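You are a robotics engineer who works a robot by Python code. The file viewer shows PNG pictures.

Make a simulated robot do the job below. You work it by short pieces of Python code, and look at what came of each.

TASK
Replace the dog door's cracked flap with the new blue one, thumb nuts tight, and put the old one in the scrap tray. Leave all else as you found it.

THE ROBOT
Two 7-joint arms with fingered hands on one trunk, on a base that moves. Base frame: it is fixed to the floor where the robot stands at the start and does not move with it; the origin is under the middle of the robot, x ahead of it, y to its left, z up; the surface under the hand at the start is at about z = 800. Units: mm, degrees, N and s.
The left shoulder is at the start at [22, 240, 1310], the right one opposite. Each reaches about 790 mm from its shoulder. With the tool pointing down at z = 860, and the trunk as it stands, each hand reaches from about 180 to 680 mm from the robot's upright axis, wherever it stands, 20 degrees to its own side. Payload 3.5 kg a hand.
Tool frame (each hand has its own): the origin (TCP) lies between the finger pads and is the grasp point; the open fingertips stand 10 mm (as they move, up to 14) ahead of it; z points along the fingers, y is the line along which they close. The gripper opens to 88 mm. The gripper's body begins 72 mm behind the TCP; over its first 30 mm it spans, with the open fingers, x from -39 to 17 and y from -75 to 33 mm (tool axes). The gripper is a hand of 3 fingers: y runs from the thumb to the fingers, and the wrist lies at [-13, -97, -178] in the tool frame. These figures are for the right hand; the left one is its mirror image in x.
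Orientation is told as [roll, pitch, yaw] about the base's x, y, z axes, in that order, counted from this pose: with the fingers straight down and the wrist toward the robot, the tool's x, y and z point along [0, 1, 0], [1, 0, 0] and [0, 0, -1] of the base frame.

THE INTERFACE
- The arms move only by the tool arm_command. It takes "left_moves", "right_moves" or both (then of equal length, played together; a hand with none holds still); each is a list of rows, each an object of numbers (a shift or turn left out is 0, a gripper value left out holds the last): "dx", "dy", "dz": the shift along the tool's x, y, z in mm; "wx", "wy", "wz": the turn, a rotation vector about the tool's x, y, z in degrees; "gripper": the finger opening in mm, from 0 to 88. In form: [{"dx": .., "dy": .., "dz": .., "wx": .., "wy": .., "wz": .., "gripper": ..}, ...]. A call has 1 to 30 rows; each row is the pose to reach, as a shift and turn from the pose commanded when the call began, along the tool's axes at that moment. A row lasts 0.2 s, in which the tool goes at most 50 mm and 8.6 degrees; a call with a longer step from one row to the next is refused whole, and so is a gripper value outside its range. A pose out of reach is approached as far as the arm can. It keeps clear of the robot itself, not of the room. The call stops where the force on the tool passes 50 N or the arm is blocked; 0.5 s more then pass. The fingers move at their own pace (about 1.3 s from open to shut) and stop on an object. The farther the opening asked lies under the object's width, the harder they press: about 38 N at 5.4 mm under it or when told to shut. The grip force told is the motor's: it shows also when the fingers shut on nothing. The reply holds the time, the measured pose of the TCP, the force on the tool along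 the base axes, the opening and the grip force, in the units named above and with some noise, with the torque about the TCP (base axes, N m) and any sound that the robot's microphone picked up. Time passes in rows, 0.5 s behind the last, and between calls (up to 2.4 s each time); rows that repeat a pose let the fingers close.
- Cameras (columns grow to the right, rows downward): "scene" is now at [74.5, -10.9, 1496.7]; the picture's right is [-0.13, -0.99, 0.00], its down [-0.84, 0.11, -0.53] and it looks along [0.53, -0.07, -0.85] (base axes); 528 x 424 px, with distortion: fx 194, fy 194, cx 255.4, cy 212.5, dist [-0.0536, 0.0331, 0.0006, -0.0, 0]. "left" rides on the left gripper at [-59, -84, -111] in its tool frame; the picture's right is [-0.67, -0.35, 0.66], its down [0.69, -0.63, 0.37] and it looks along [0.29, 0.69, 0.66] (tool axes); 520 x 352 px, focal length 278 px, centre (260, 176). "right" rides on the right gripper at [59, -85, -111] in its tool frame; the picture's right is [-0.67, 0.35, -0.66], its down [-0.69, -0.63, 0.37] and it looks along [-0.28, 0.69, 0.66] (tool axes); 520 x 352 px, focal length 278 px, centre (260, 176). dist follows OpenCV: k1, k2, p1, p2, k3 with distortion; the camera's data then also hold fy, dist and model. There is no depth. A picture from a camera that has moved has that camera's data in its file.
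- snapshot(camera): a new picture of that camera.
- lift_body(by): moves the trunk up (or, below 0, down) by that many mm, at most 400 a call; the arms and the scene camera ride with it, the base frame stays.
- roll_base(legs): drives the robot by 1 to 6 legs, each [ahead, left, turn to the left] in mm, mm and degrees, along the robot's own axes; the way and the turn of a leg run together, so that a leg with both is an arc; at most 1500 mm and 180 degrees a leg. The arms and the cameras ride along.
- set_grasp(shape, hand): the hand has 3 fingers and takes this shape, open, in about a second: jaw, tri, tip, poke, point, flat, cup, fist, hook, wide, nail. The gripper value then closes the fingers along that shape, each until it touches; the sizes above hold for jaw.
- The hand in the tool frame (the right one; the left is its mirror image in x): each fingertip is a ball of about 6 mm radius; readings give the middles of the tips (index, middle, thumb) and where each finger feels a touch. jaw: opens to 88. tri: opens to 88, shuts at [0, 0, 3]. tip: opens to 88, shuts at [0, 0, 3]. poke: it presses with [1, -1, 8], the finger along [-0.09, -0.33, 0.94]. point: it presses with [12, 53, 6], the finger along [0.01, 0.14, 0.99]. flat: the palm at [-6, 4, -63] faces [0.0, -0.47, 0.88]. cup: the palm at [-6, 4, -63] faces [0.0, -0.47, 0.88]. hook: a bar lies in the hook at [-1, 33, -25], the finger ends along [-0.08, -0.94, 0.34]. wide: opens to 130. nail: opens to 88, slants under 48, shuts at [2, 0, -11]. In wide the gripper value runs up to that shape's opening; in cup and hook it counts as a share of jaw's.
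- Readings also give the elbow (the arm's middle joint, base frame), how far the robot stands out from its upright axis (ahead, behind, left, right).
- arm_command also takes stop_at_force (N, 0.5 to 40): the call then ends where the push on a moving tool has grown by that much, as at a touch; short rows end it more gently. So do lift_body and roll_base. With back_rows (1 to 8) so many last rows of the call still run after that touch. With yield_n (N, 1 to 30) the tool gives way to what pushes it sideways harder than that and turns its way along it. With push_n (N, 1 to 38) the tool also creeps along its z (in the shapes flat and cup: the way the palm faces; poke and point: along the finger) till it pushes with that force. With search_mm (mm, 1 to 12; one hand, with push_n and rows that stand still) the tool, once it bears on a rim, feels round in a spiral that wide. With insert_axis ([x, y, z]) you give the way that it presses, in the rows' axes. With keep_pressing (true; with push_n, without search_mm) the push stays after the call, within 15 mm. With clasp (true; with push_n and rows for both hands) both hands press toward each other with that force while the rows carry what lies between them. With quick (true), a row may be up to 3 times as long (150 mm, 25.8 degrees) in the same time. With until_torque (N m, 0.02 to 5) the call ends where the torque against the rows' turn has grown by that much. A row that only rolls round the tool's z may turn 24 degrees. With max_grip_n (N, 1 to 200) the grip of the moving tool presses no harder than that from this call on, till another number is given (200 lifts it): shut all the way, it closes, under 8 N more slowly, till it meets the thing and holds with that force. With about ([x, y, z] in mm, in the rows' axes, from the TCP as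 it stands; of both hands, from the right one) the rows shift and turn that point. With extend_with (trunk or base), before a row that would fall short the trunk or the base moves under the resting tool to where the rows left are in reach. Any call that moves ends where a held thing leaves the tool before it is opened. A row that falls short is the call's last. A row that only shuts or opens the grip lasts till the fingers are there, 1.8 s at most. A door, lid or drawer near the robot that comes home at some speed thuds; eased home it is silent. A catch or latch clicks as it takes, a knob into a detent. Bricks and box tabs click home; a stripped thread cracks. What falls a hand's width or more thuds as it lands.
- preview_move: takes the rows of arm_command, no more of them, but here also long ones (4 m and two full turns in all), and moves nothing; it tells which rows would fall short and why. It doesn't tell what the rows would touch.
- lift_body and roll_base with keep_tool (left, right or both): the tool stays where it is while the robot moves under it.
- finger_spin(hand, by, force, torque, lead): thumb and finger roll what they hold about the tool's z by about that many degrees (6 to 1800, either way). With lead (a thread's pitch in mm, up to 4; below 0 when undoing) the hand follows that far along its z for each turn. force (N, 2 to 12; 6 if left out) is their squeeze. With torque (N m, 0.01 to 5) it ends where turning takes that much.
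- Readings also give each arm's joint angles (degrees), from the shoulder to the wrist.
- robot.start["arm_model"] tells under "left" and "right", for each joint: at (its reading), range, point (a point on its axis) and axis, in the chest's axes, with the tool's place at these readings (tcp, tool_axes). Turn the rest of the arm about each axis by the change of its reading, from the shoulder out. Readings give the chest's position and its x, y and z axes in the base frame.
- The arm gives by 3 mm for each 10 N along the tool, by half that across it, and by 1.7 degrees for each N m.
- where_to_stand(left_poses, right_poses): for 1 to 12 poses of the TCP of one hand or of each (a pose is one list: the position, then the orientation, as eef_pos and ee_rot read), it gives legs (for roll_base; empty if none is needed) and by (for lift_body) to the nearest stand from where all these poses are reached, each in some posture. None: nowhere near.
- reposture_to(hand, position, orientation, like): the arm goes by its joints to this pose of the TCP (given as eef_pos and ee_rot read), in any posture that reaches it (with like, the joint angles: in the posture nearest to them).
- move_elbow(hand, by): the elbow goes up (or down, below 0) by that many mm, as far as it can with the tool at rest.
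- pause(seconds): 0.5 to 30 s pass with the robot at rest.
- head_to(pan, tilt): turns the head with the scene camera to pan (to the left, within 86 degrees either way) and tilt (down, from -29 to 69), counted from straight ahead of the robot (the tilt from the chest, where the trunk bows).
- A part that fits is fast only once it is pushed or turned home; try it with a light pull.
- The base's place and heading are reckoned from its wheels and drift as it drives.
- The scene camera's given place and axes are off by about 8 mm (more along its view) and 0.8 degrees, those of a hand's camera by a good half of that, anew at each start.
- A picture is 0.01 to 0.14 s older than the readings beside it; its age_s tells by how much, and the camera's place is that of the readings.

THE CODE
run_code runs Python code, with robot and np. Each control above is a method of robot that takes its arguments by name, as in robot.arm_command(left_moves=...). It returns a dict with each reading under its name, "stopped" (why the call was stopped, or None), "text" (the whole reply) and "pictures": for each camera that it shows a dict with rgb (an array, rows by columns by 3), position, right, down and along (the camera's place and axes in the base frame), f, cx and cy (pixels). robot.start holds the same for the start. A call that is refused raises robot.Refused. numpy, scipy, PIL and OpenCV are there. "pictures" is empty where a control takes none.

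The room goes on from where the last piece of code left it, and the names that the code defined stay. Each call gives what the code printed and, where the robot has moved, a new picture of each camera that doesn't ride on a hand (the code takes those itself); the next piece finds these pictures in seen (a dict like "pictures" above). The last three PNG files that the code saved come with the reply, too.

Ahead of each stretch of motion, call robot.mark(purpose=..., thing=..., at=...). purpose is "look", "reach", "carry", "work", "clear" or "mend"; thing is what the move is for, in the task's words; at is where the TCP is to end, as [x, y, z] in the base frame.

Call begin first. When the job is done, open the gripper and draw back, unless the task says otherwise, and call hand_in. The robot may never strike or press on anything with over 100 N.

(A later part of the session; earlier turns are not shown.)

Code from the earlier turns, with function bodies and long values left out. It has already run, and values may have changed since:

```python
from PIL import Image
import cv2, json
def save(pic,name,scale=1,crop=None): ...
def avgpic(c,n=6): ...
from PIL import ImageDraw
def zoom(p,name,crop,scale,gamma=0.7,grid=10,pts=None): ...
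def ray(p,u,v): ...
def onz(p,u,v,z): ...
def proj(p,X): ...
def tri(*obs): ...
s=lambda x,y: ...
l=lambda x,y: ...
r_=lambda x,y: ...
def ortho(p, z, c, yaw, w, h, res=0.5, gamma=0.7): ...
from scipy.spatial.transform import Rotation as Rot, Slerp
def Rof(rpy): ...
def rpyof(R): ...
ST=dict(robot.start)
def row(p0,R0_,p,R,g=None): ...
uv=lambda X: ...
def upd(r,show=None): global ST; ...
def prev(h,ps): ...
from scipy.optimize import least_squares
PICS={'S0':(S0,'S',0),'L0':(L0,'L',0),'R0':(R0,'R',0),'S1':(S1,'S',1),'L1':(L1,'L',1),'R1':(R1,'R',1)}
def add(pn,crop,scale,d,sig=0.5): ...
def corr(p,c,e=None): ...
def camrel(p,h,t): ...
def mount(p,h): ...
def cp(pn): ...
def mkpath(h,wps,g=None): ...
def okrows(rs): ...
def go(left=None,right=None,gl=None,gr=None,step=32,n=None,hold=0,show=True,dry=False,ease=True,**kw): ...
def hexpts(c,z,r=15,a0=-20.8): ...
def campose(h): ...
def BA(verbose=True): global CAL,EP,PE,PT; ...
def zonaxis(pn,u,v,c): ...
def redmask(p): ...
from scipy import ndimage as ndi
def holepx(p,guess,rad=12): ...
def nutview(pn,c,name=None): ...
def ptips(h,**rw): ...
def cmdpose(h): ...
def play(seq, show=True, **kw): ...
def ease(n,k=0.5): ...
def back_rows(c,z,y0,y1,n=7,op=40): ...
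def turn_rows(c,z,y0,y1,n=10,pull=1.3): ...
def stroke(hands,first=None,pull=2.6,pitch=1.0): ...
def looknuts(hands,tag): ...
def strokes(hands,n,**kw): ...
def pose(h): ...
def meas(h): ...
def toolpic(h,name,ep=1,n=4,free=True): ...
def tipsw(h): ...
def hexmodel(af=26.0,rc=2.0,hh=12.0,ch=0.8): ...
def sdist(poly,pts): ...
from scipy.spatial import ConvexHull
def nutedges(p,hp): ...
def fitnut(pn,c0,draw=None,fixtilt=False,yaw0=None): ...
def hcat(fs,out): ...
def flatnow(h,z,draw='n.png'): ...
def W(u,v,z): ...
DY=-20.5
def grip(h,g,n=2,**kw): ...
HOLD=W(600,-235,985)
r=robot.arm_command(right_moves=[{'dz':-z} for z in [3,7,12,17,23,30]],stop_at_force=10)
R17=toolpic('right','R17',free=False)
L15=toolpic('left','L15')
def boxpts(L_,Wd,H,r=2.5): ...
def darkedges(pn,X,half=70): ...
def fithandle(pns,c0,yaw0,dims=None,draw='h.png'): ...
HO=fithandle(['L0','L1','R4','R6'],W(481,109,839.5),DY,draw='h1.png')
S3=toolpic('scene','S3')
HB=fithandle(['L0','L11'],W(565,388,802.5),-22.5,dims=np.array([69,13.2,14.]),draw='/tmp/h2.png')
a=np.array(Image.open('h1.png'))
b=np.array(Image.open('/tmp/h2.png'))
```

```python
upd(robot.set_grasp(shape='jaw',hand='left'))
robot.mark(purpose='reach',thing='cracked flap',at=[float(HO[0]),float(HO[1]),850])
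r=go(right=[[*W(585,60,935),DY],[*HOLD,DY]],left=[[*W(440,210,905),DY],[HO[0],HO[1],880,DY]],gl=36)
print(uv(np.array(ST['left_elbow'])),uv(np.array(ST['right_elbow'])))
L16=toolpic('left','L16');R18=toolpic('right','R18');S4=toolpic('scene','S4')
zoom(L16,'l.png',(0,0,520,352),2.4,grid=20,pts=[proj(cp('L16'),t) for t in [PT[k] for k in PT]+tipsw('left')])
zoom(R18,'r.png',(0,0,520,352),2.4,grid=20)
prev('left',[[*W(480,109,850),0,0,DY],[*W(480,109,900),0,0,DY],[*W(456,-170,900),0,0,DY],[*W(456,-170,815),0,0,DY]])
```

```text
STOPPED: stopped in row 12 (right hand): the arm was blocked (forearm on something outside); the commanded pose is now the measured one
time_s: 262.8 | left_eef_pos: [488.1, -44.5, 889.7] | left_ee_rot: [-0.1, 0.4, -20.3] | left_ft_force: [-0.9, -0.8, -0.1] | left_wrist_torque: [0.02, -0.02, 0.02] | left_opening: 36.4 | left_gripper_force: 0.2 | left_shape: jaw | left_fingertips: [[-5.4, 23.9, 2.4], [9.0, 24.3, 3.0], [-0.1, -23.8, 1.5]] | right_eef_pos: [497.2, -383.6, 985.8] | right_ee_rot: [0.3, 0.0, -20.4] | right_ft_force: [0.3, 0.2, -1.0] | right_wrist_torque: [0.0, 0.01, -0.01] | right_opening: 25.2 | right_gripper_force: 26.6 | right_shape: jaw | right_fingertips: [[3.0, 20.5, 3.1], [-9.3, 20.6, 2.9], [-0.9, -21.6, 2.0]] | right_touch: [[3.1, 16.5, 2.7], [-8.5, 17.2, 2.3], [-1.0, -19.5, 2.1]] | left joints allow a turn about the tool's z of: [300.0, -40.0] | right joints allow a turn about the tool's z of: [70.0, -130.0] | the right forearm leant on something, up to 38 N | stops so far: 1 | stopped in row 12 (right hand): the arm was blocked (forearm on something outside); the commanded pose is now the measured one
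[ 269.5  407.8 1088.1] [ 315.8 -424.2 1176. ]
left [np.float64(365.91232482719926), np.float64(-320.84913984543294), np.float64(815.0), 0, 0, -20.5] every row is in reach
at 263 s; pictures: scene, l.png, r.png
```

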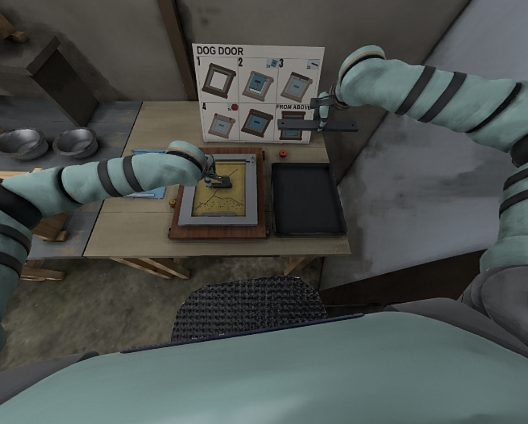

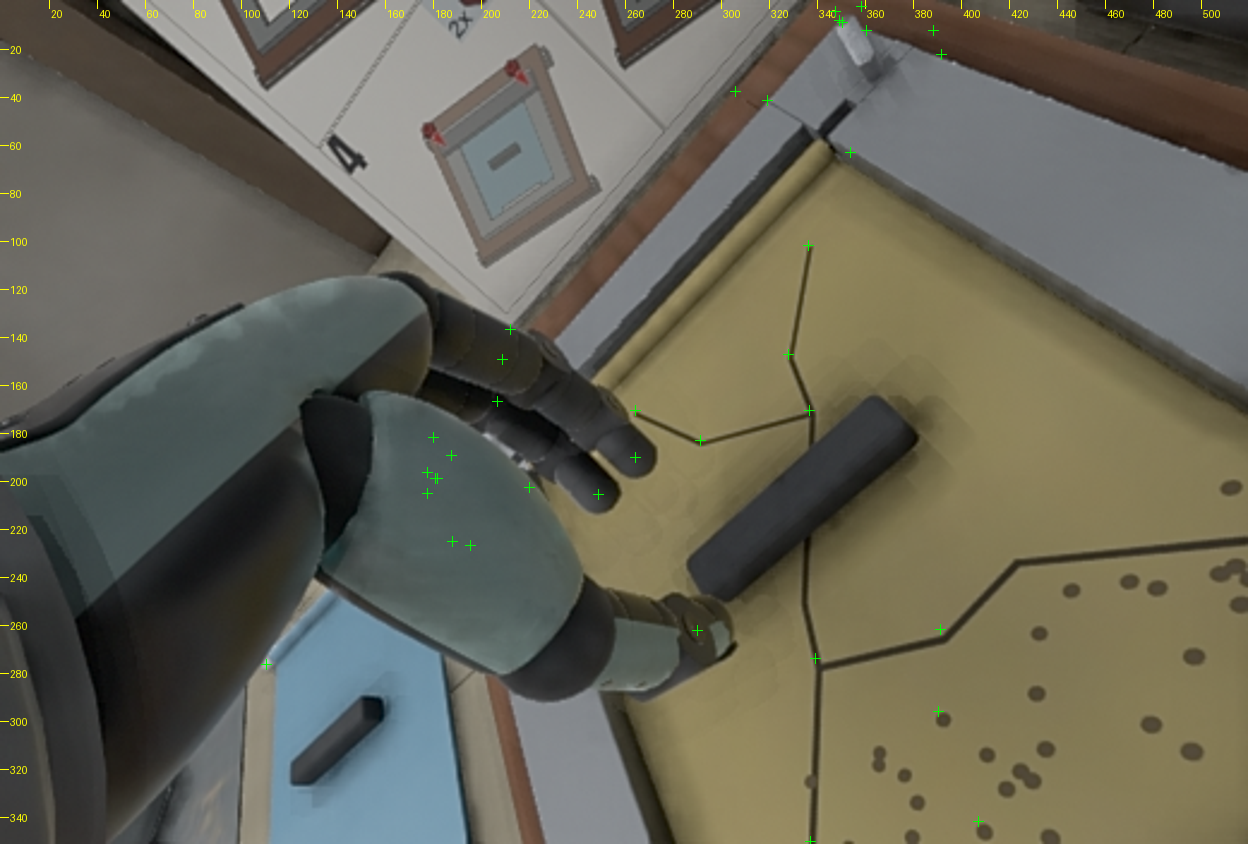

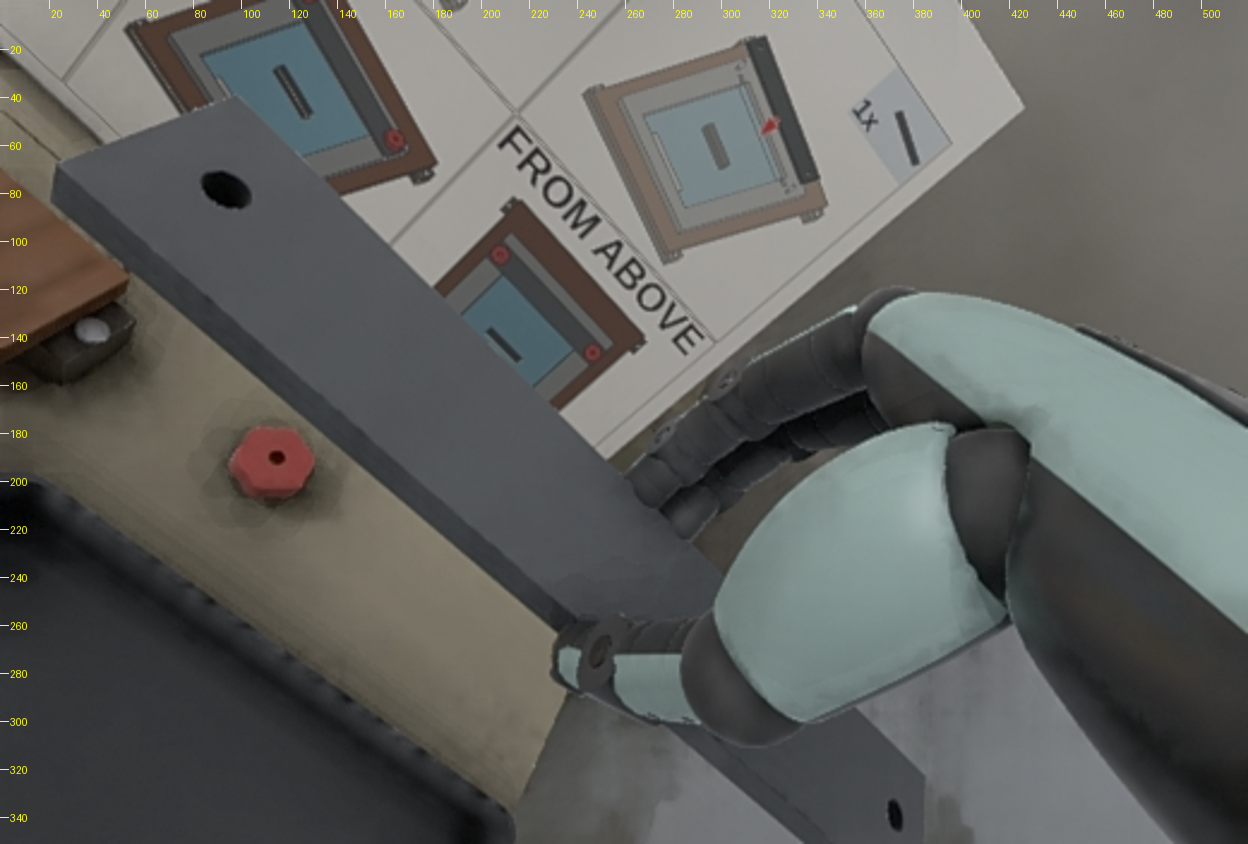

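```python
robot.mark(purpose='mend',thing='right elbow off the wall',at=[float(x) for x in ST['right_eef_pos']])
r=upd(robot.move_elbow(hand='right',by=-150),'right')
print(uv(np.array(ST['right_elbow'])),ST['right_joint angles'])
prev('left',[[*W(480,109,850),0,0,DY],[*W(480,109,900),0,0,DY],[*W(456,-170,900),0,0,DY],[*W(456,-170,815),0,0,DY]])
```

```text
STOPPED: stopped (right hand): the arm was blocked; the commanded pose is now the measured one
time_s: 263.6 | right_eef_pos: [495.8, -384.9, 987.5] | right_ee_rot: [0.3, 0.0, -20.4] | right_ft_force: [0.2, -0.1, -2.4] | right_wrist_torque: [-0.02, -0.01, 0.01] | right_opening: 25.2 | right_gripper_force: 26.6 | right_shape: jaw | right_fingertips: [[3.0, 20.5, 3.1], [-9.3, 20.6, 2.9], [-0.9, -21.6, 2.0]] | right_touch: [[3.4, 16.6, 3.4], [-8.7, 16.9, 2.8], [-0.8, -19.5, 2.1]] | right hand out of reach, approached as far as the arm can: row 1 | the right forearm leant on something, up to 26 N | stops so far: 2 | stopped (right hand): the arm was blocked; the commanded pose is now the measured one
[ 320.3 -422.6 1168.6] [70.1, 66.7, -59.7, 102.9, 78.8, -83.5, 86.6]
left [np.float64(365.91232482719926), np.float64(-320.84913984543294), np.float64(815.0), 0, 0, -20.5] every row is in reach
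at 264 s; pictures: scene
```

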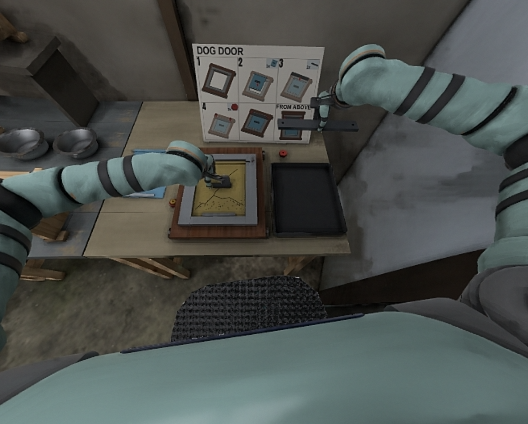

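```python
tg=W(625,-130,985)
robot.mark(purpose='mend',thing='right elbow off the wall',at=[float(x) for x in tg])
r=go(right=[[*tg,DY]],n=3)
print(uv(np.array(ST['right_elbow'])),ST['right_joint angles'])
if not r['stopped'] and 'leant' not in r['text']:
    r=upd(robot.move_elbow(hand='right',by=-150),'right')
    print(uv(np.array(ST['right_elbow'])),ST['right_joint angles'])
    prev('left',[[*W(480,109,850),0,0,DY],[*W(480,109,900),0,0,DY],[*W(456,-170,900),0,0,DY],[*W(456,-170,815),0,0,DY]])
```

```text
time_s: 264.8 | right_eef_pos: [537.7, -343.1, 984.8] | right_ee_rot: [0.3, 0.0, -20.4] | right_ft_force: [0.0, 0.0, 0.5] | right_wrist_torque: [0.01, -0.01, -0.01] | right_opening: 25.2 | right_gripper_force: 25.9 | right_shape: jaw | right_fingertips: [[3.0, 20.5, 3.1], [-9.3, 20.6, 2.9], [-0.9, -21.6, 2.0]] | right_touch: [[2.9, 16.6, 3.2], [-8.8, 17.0, 3.1], [-2.0, -18.3, 1.7]] | right joints allow a turn about the tool's z of: [70.0, -110.0] | the right forearm leant on something, up to 6 N | stops so far: 2
[ 350.7 -373.4 1159.3] [74.6, 56.1, -61.5, 94.1, 77.6, -86.7, 88.6]
at 265 s; pictures: scene
```

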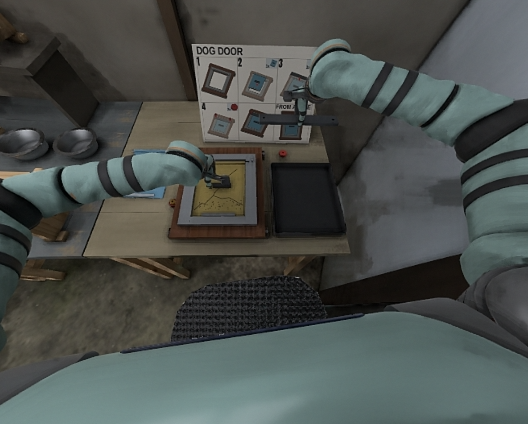

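```python
r=upd(robot.move_elbow(hand='right',by=-140),'right')
print(uv(np.array(ST['right_elbow'])),ST['right_joint angles'])
prev('left',[[*W(480,109,850),0,0,DY],[*W(480,109,900),0,0,DY],[*W(456,-30,900),0,0,DY],[*W(456,-170,880),0,0,DY],[*W(456,-170,815),0,0,DY]])
```

```text
time_s: 266.1 | right_eef_pos: [537.7, -343.8, 983.9] | right_ee_rot: [-0.1, 0.2, -20.4] | right_ft_force: [-0.1, 0.8, -0.1] | right_wrist_torque: [-0.02, 0.02, 0.03] | right_opening: 25.2 | right_gripper_force: 25.8 | right_shape: jaw | right_fingertips: [[3.0, 20.5, 3.1], [-9.3, 20.6, 2.9], [-0.9, -21.6, 2.0]] | right_touch: [[2.8, 16.9, 3.2], [-8.5, 17.6, 3.1], [-1.4, -18.5, 1.7]] | stops so far: 2
[ 334.5 -301.1 1023.7] [53.1, 30.4, -17.9, 92.7, 62.8, -116.6, 75.0]
left [np.float64(365.91232482719926), np.float64(-320.84913984543294), np.float64(815.0), 0, 0, -20.5] left hand would fall short: row 4 (row 4: the arm would meet the other arm; short by 4.0 mm and 0.0 degrees; another posture of the arm reaches the last pose; with extend_with the robot looks for a place from which the rows are in reach)
at 266 s; pictures: scene
```

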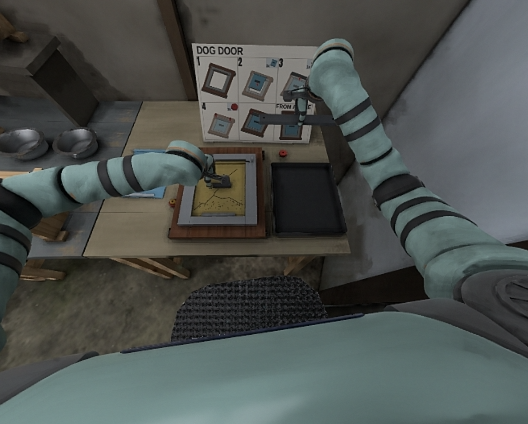

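```python
robot.mark(purpose='reach',thing='cracked flap',at=[float(HO[0]),float(HO[1]),850])
r=go(left=[[HO[0],HO[1]+2,872,DY],[HO[0],HO[1],862,DY],[HO[0],HO[1],850,DY]],n=5,gl=34)
L17=toolpic('left','L17');print(pose('left')[0])
zoom(L17,'l.png',(0,0,520,352),2.4,grid=20,pts=[proj(cp('L17'),t) for t in [PT[k] for k in PT]+tipsw('left')])
```

```text
time_s: 267.6 | left_eef_pos: [487.1, -71.3, 849.7] | left_ee_rot: [0.0, 0.0, -20.4] | left_ft_force: [0.6, -0.8, 1.0] | left_wrist_torque: [0.01, 0.03, -0.02] | left_opening: 34.7 | left_gripper_force: 0.0 | left_shape: jaw | left_fingertips: [[-5.0, 23.3, 3.4], [9.4, 23.3, 2.3], [-0.1, -23.8, 1.5]] | left joints allow a turn about the tool's z of: [290.0, -50.0] | stops so far: 2
[487.2 -69.3 850.1]
at 268 s; pictures: scene, l.png
```

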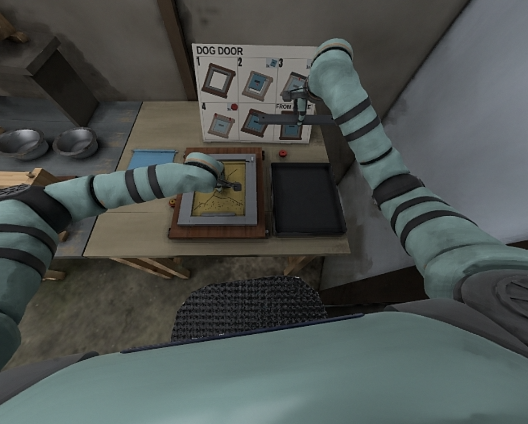

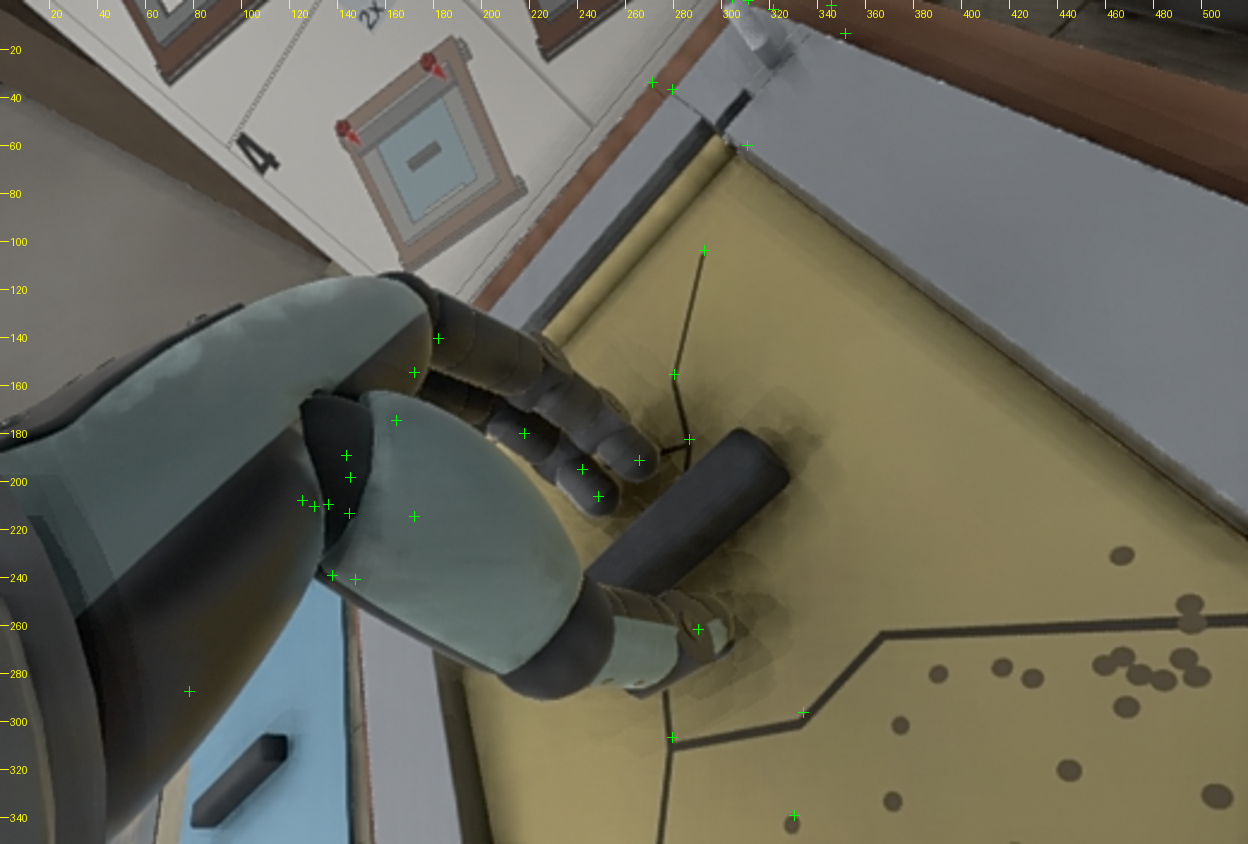

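```python
r=grip('left',0,n=1,max_grip_n=34)
OLDPOSE=pose('left');OLDMEAS=meas('left')
L18=toolpic('left','L18')
zoom(L18,'l0.png',(0,0,520,352),2.4,grid=20)
TR=W(456,-170,815)
robot.mark(purpose='carry',thing='cracked flap',at=[float(x) for x in TR])
r=robot.arm_command(left_moves=[{'dz':-z} for z in [3,8,14,21,29,38]],stop_at_force=12);upd(r,'left')
L19=toolpic('left','L19')
zoom(L19,'l.png',(0,0,520,352),2.4,grid=20)
S5=toolpic('scene','S5');zoom(S5,'s.png',(110,130,360,260),5,grid=10)
```

```text
time_s: 270.0 | left_eef_pos: [487.6, -69.5, 849.7] | left_ee_rot: [0.0, -0.1, -20.5] | left_ft_force: [1.5, -1.6, 0.7] | left_mean force: [0.35, -0.45, 0.02] | left_wrist_torque: [-0.03, -0.04, -0.06] | left_opening: 6.6 | left_gripper_force: 34.1 | left_shape: jaw | left_fingertips: [[-5.3, 7.9, 3.5], [11.2, 9.1, 3.3], [-0.2, -11.0, 1.9]] | left_touch: [[-4.6, 6.1, 3.4], [11.9, 5.7, 3.2], [-0.6, -7.3, 1.7]] | left joints allow a turn about the tool's z of: [290.0, -50.0] | stops so far: 2
time_s: 272.1 | left_eef_pos: [488.7, -68.9, 887.9] | left_ee_rot: [0.0, 0.0, -20.4] | left_ft_force: [-0.3, -0.9, -2.5] | left_wrist_torque: [0.04, 0.01, -0.06] | left_opening: 6.2 | left_gripper_force: 33.2 | left_shape: jaw | left_fingertips: [[-5.0, 9.1, 3.3], [9.5, 8.9, 2.9], [-0.2, -11.0, 1.9]] | left_touch: [[-5.1, 6.6, 3.5], [10.2, 6.0, 2.7], [-0.2, -8.1, 1.9]] | left joints allow a turn about the tool's z of: [300.0, -40.0] | stops so far: 2
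at 272 s; pictures: scene, l0.png, l.png, s.png
```

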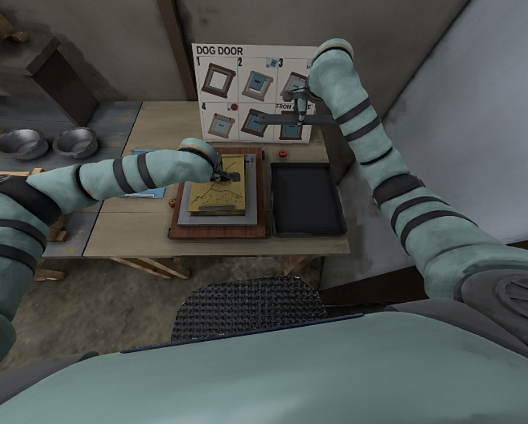

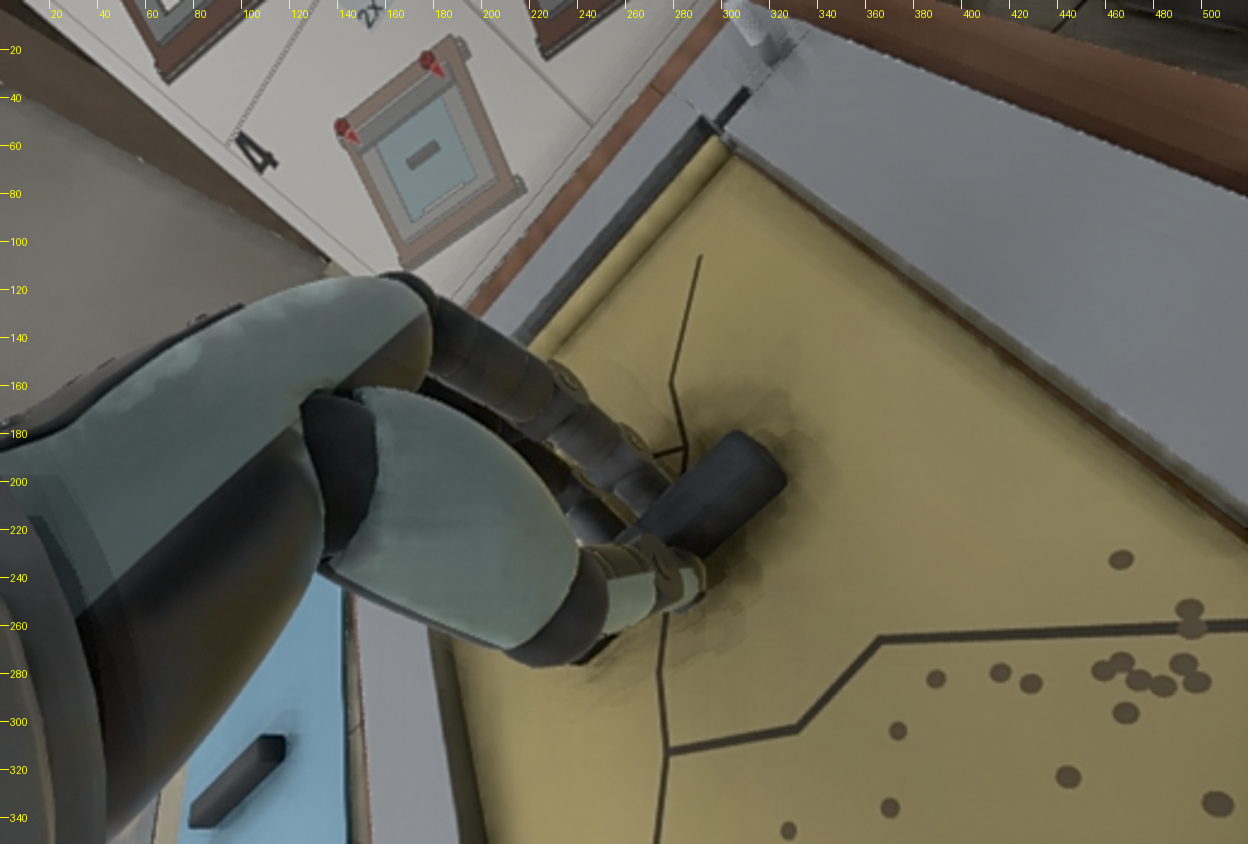

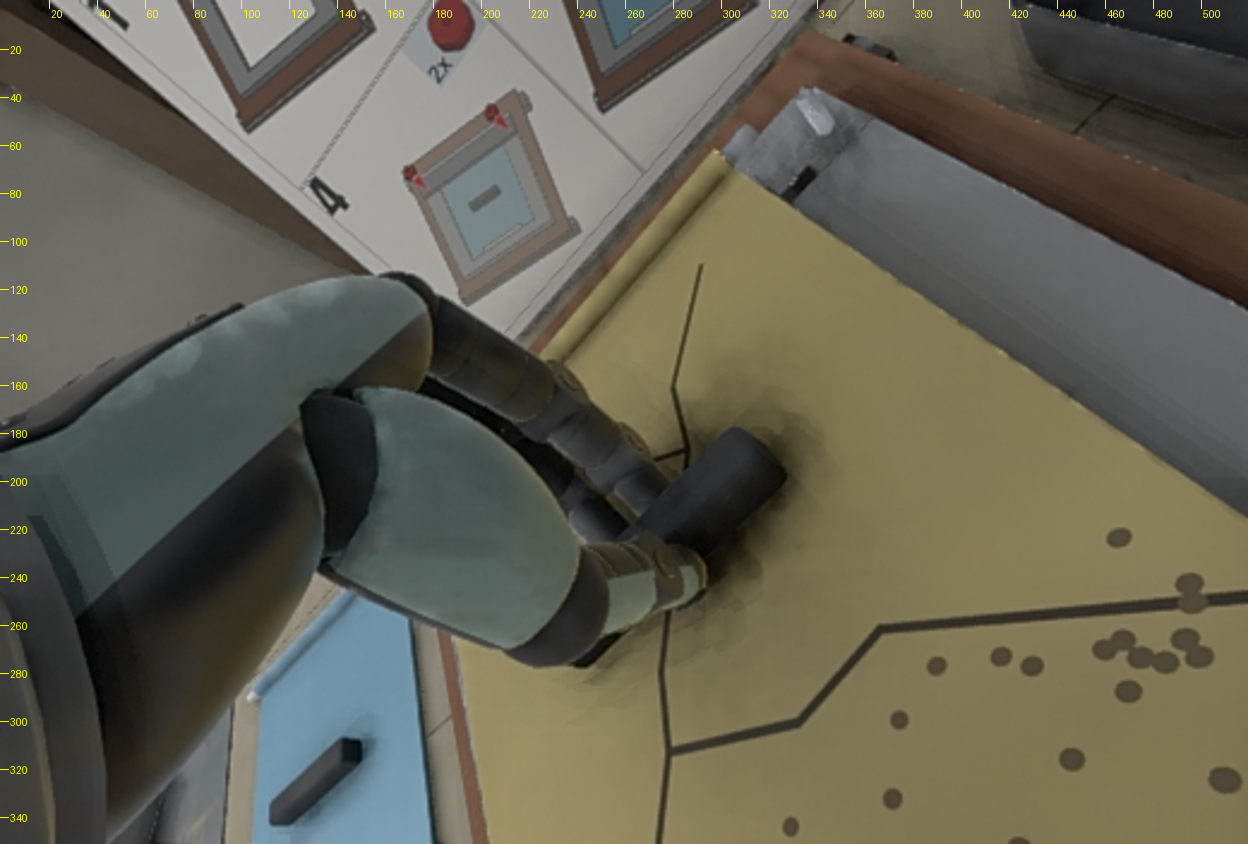

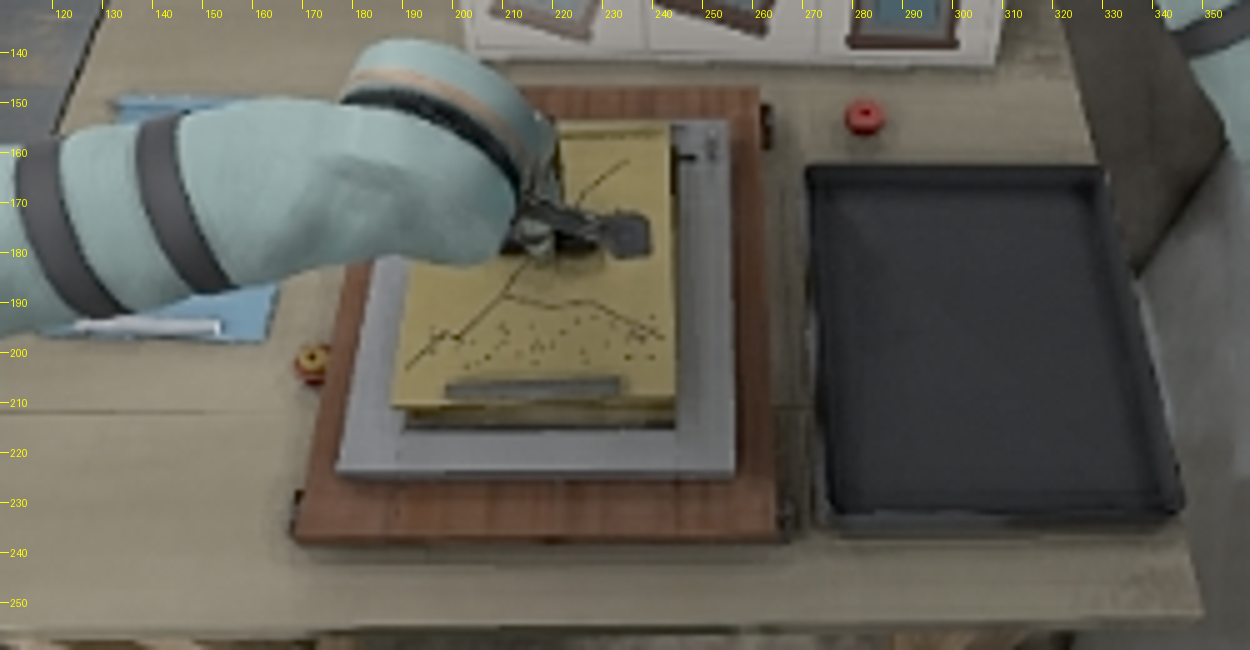

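```python
LW=[[*W(460,40,897),DY],[*W(456,-110,886),DY],[*W(456,-168,858),DY],[*W(456,-170,845),DY]]
go(left=LW,dry=True)
go(left=LW,right=[[*W(628,-170,1005),DY]],dry=True)
```

```text
10 every row is in reach
left fingertips at the last pose, as now bent (base frame): [[372.0, -329.0, 842.0], [378.0, -315.0, 842.0], [356.0, -317.0, 843.0]]
10 every row is in reach
left fingertips at the last pose, as now bent (base frame): [[372.0, -329.0, 842.0], [378.0, -315.0, 842.0], [356.0, -317.0, 843.0]]
right fingertips at the last pose, as now bent (base frame): [[547.0, -383.0, 1001.0], [542.0, -398.0, 1001.0], [506.0, -374.0, 1003.0]]
at 272 s; pictures: scene
```

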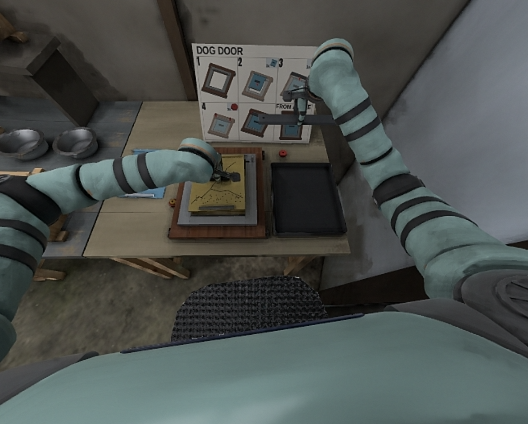

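```python
r=go(left=LW,step=28)
print(uv(np.array(ST['left_elbow'])))
L20=toolpic('left','L20');zoom(L20,'l.png',(0,0,520,352),2.4,grid=20,gamma=0.55)
S6=toolpic('scene','S6');zoom(S6,'s.png',(160,130,370,260),6,grid=10)
```

```text
time_s: 274.7 | left_eef_pos: [364.8, -322.7, 846.5] | left_ee_rot: [0.1, 0.1, -20.4] | left_ft_force: [-0.2, -0.5, -1.7] | left_wrist_torque: [-0.05, -0.03, -0.01] | left_opening: 6.3 | left_gripper_force: 34.1 | left_shape: jaw | left_fingertips: [[-4.3, 9.3, 2.9], [9.5, 8.9, 2.9], [-0.2, -11.0, 1.9]] | left_touch: [[-3.8, 6.0, 3.4], [10.0, 5.9, 2.8], [0.1, -8.3, 2.2]] | left joints allow a turn about the tool's z of: [100.0, 0.0] | stops so far: 2
[ 295.4  112.1 1100. ]
at 275 s; pictures: scene, l.png, s.png
```

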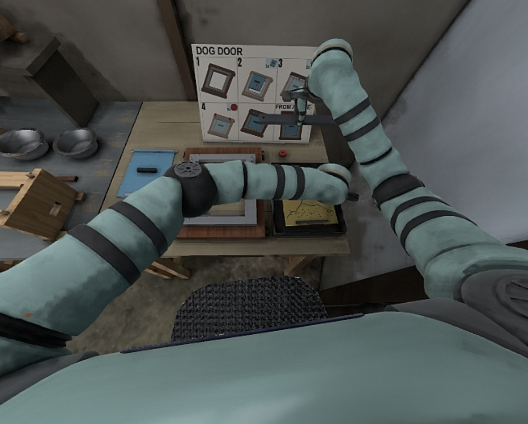

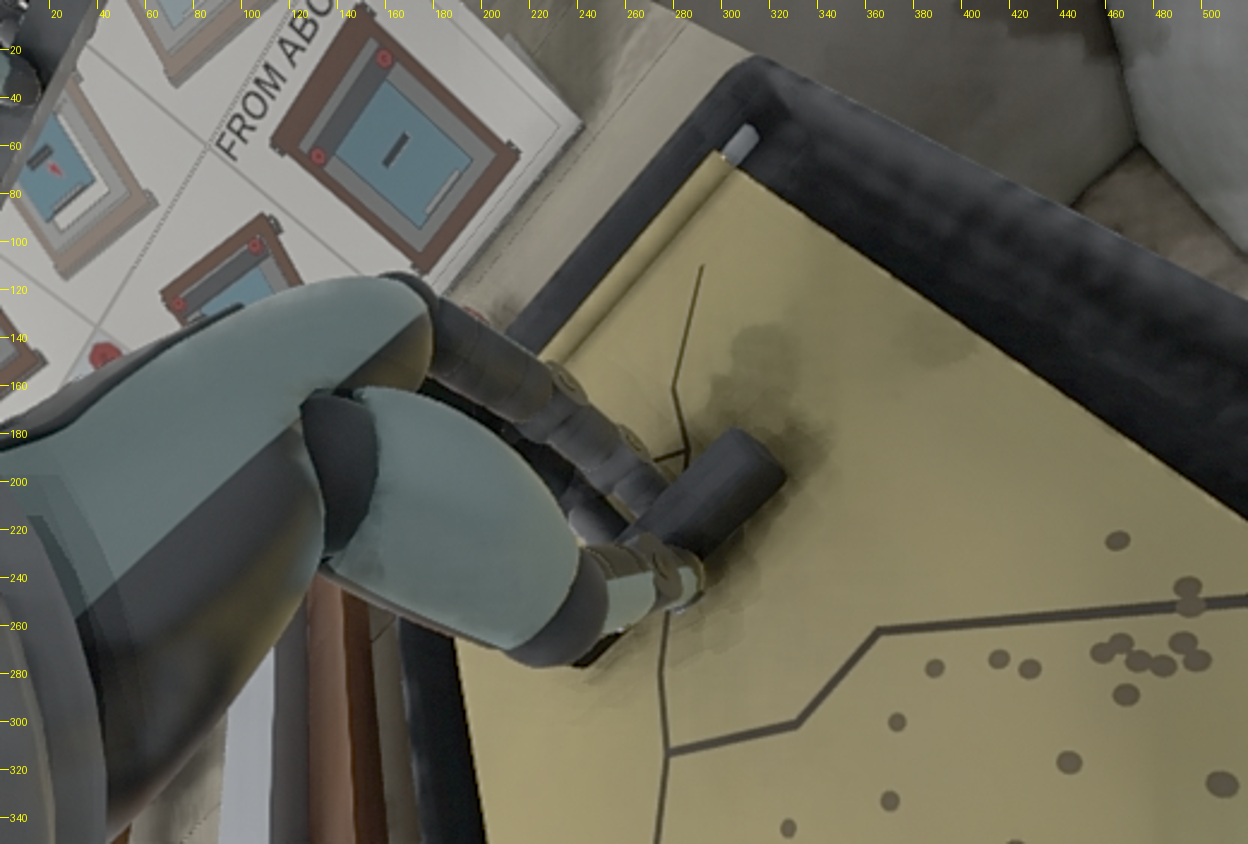

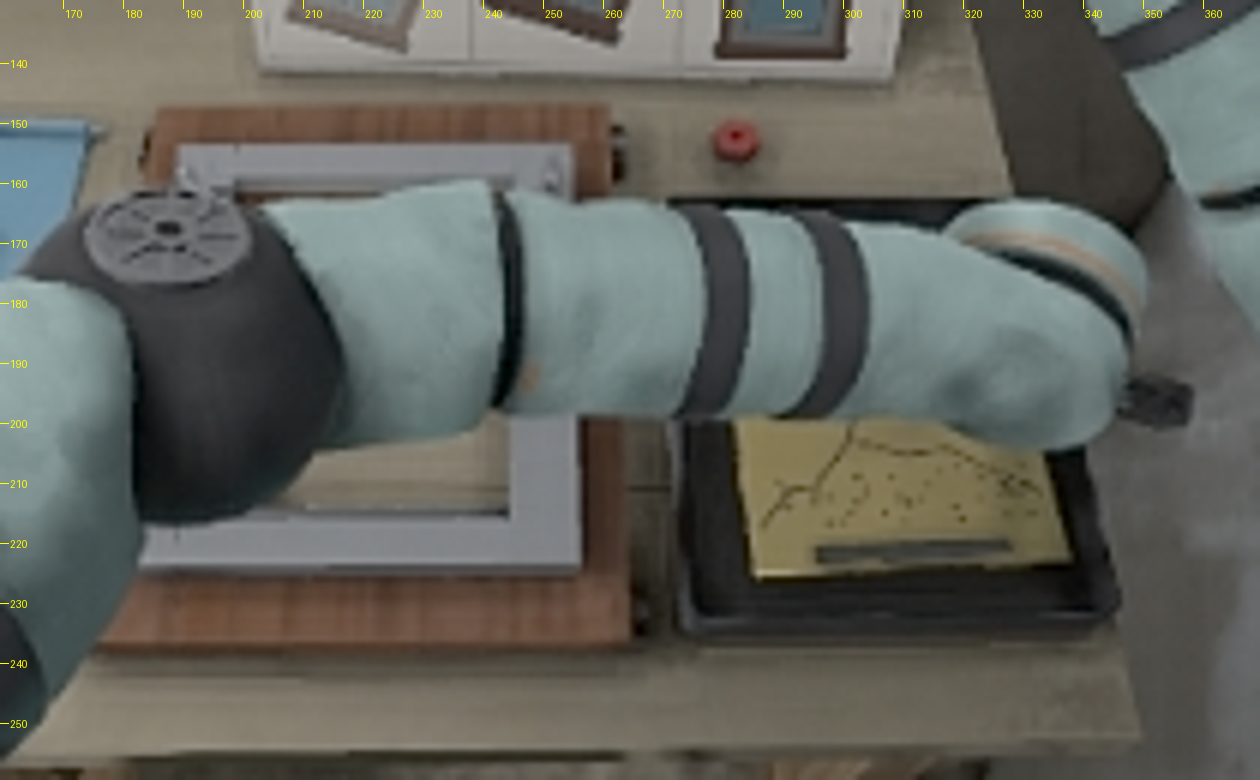

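```python
c=cp('L20');f=lambda x,y,z:uv(onz(c,x/2.4-.5,y/2.4-.5,z))
print('pin tip',f(751,131,835),'edge',f(740,167,836),f(1240,515,836),'left edge',f(457,640,836),f(487,840,836))
for z in (822,828): print('rim',f(800,80,z),f(1240,298,z),'far',f(690,110,z),f(510,328,z),'left',f(402,640,z),f(425,840,z))
rows=[(W(456,-170,z),[0,0,DY],None) for z in [838,831,826,823,820,817,814,811,808]]
r=play({'left':rows},stop_at_force=4)
print(pose('left')[0])
L21=toolpic('left','L21');zoom(L21,'l.png',(0,0,520,352),2.4,grid=20,gamma=0.55)
```

```text
pin tip [ 549.2 -254.6  835. ] edge [ 539.6 -244.8  836. ] [ 396.7 -250.6  836. ] left edge [483.6 -92.3 836. ] [428.7 -89.8 836. ]
rim [ 567.  -277.8  822. ] [ 426.4 -280.4  822. ] far [ 607.1 -251.   822. ] [ 603.1 -141.9  822. ] left [516.2 -47.7 822. ] [447.7 -47.3 822. ]
rim [ 558.2 -275.7  828. ] [ 423.8 -278.1  828. ] far [ 596.5 -250.1  828. ] [ 592.7 -145.8  828. ] left [509.6 -55.8 828. ] [444.3 -55.4 828. ]
STOPPED: stopped in row 7 (left hand): the force on the tool changed by as much as was asked; the commanded pose now lies on the row's line, as far along as the tool got
time_s: 276.8 | left_eef_pos: [366.5, -321.9, 819.9] | left_ee_rot: [0.0, -0.1, -20.4] | left_ft_force: [-1.0, -0.3, -0.8] | left_wrist_torque: [-0.04, -0.05, 0.02] | left_opening: 6.7 | left_gripper_force: 33.6 | left_shape: jaw | left_fingertips: [[-3.1, 7.7, 3.4], [9.5, 8.9, 2.9], [-0.2, -11.0, 1.9]] | left_touch: [[-4.3, 6.3, 3.5], [10.3, 5.2, 3.2], [0.7, -7.9, 2.0]] | left joints allow a turn about the tool's z of: [60.0, 0.0] | stops so far: 2 | stopped in row 7 (left hand): the force on the tool changed by as much as was asked; the commanded pose now lies on the row's line, as far along as the tool got
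[ 365.8 -321.2  819.8]
at 277 s; pictures: scene, l.png
```

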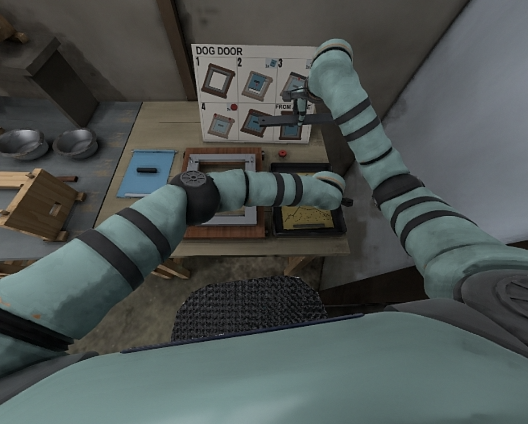

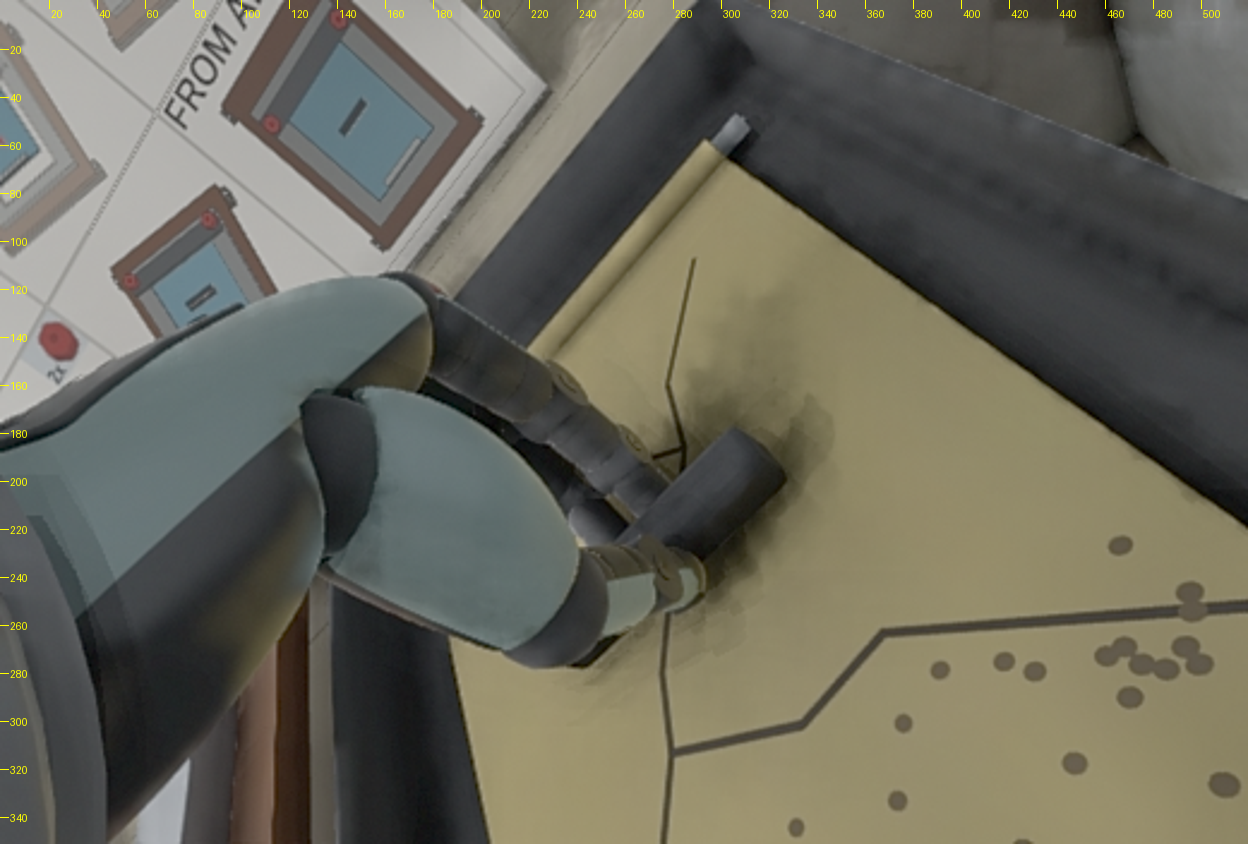

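```python
robot.mark(purpose='clear',thing='cracked flap',at=[float(x) for x in W(458,-150,870)])
r=grip('left',36,n=1)
robot.mark(purpose='reach',thing='new blue flap',at=[float(HB[0]),float(HB[1]),814])
LW=[[*W(456,-166,858),DY],[*W(462,-90,893),DY],[*W(500,200,905),DY],[*W(560,370,872),-22.4],[HB[0],HB[1],846,-22.7]]
go(left=LW,dry=True,step=34)
r=go(left=LW,step=34,gl=36)
print(uv(np.array(ST['left_elbow'])))
L22=toolpic('left','L22');zoom(L22,'l.png',(0,0,520,352),2.4,grid=20,pts=[proj(cp('L22'),t) for t in [PT[k] for k in PT]+tipsw('left')])
S7=toolpic('scene','S7');zoom(S7,'s.png',(150,130,360,260),6,grid=10)
```

```text
time_s: 278.9 | left_eef_pos: [365.4, -319.2, 819.5] | left_ee_rot: [0.0, 0.0, -20.4] | left_ft_force: [0.7, -0.8, 0.2] | left_mean force: [0.08, 0.06, -0.13] | left_wrist_torque: [0.0, -0.04, 0.02] | left_opening: 35.6 | left_gripper_force: 0.0 | left_shape: jaw | left_fingertips: [[-5.5, 23.6, 3.3], [9.9, 23.2, 2.1], [0.2, -24.9, 1.1]] | left joints allow a turn about the tool's z of: [60.0, 0.0] | stops so far: 2
19 every row is in reach
left fingertips at the last pose, as now bent (base frame): [[690.0, 144.0, 844.0], [695.0, 158.0, 844.0], [647.0, 167.0, 844.0]]
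time_s: 283.8 | left_eef_pos: [668.8, 157.3, 847.0] | left_ee_rot: [0.0, 0.2, -22.6] | left_ft_force: [-0.2, -0.9, 0.3] | left_wrist_torque: [0.02, 0.0, 0.03] | left_opening: 35.6 | left_gripper_force: 0.1 | left_shape: jaw | left_fingertips: [[-5.5, 23.6, 3.3], [9.8, 23.9, 3.1], [0.2, -24.9, 1.1]] | left joints allow a turn about the tool's z of: [0.0, -110.0] | stops so far: 2
[ 223.6  478.1 1148.3]
at 284 s; pictures: scene, l.png, s.png
```

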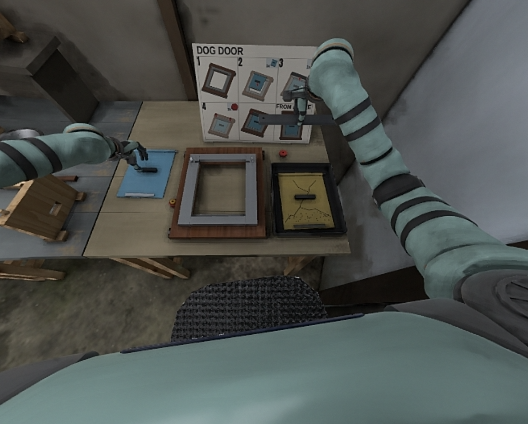

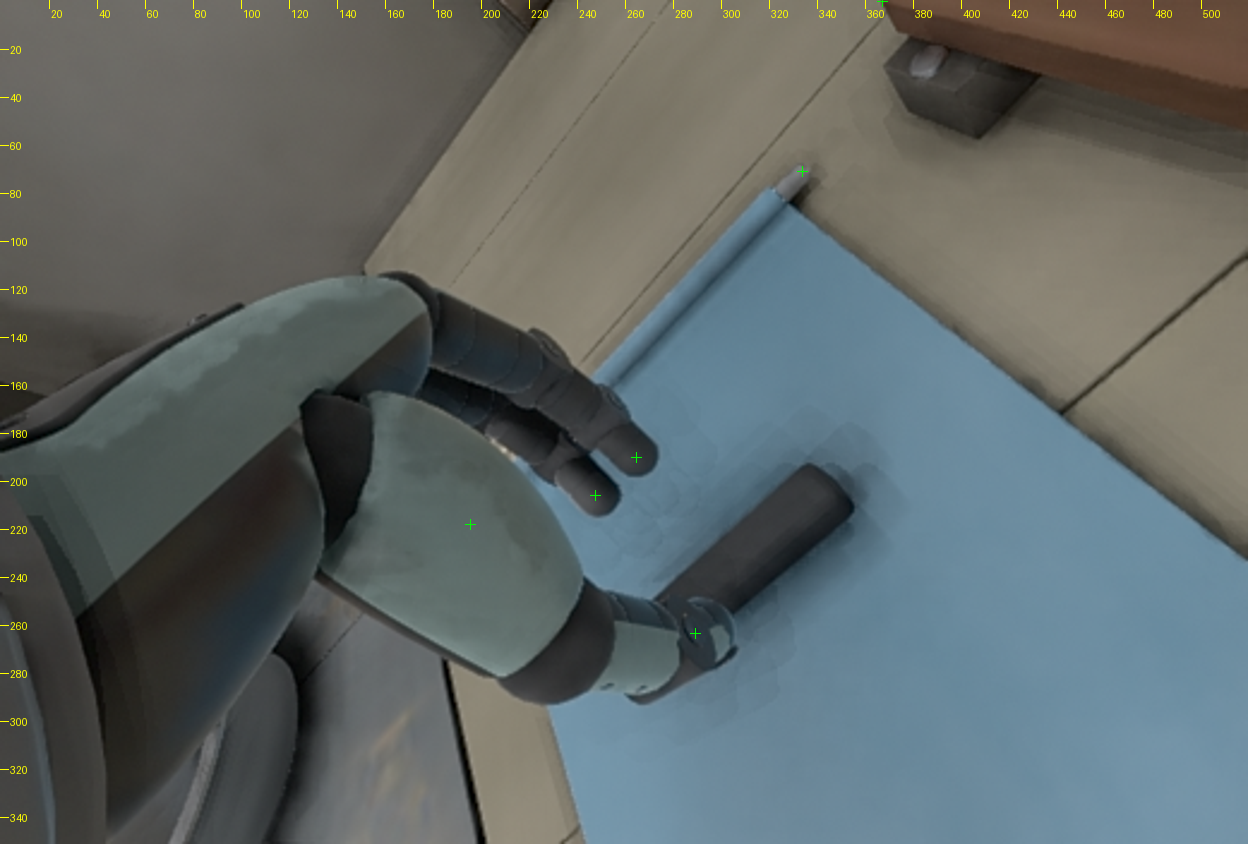

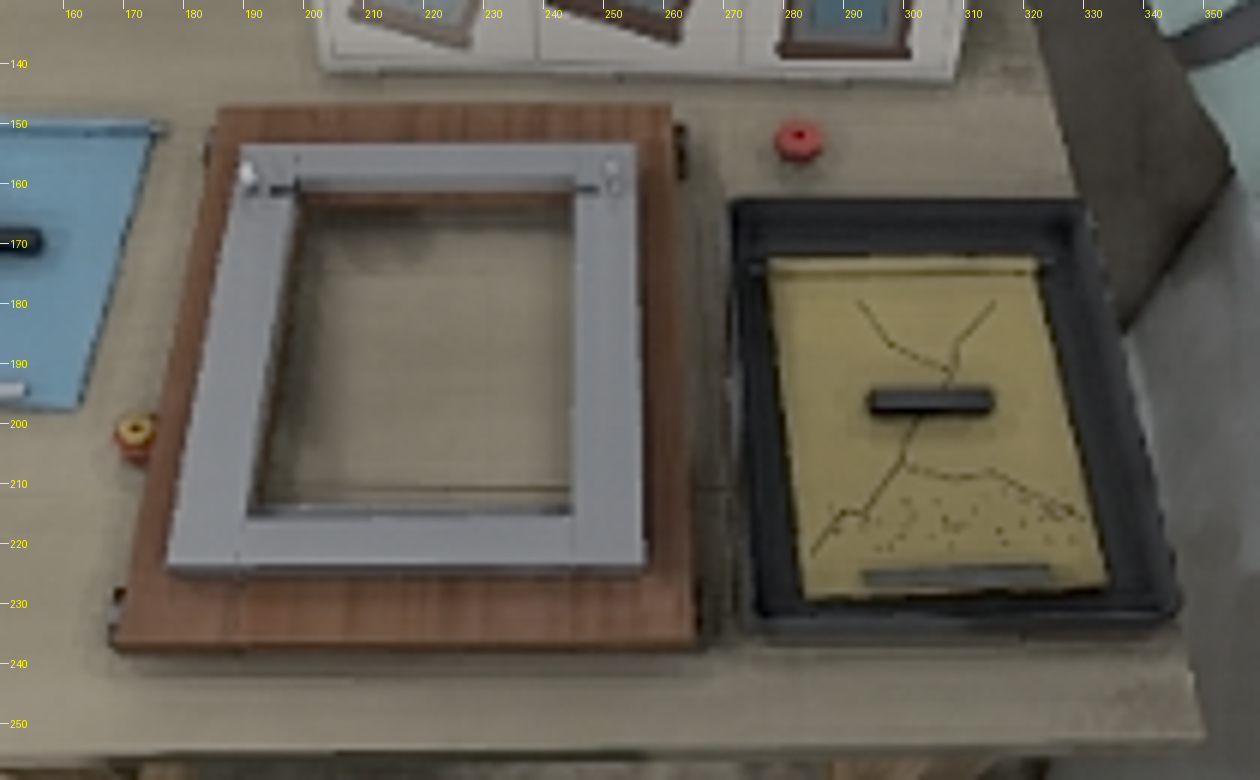

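```python
def overlay(pn,name,crop,sc,polys,gamma=0.7):
    zoom(PICS[pn][0],name,crop,sc,grid=20,gamma=gamma);im=Image.open(name);d=ImageDraw.Draw(im)
    for X,hull in polys:
        q=proj(cp(pn),np.array(X)).T
        if hull: q=q[ConvexHull(q).vertices];q=np.r_[q,q[:1]]
        d.line([tuple(t) for t in (q+.5-crop[:2])*sc],fill=(0,255,0))
    im.save(name)
def hm(c,yaw): return Rot.from_euler('z',yaw,degrees=True).apply(boxpts(68,13.2,13.3,3))+c
overlay('L22','/tmp/a.png',(220,150,380,300),4,[(hm(HB[:3],HB[3]),True)])
overlay('L17','/tmp/b.png',(200,140,360,290),4,[(hm([HO[0],HO[1],839.4],HO[3]),True)])
hcat(['/tmp/a.png','/tmp/b.png'],'h.png')
c=cp('L22');f=lambda x,y,z:uv(onz(c,x/2.4-.5,y/2.4-.5,z))
a,b=f(790,205,803.5),f(1240,552,803.5);print(a,b,np.degrees(np.arctan2(a[1]-b[1],a[0]-b[0]))-20.8)
a,b=f(551,712,803.5),f(585,840,803.5);print(a,b)
a,b=f(768,190,810),f(598,372,810);print(a,b,np.degrees(np.arctan2(a[0]-b[0],b[1]-a[1]))-20.8)
print(uv(pose('left')[0]))
```

```text
[662.2 302.4 803.5] [511.1 306.6 803.5] -22.399547517523985
[582.7 465.2 803.5] [545.4 467.2 803.5]
[668.1 303.7 810. ] [671.2 389.5 810. ] -22.927876581575845
[570.6 385.5 846.4]
at 284 s; pictures: scene, a.png, b.png, h.png
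```

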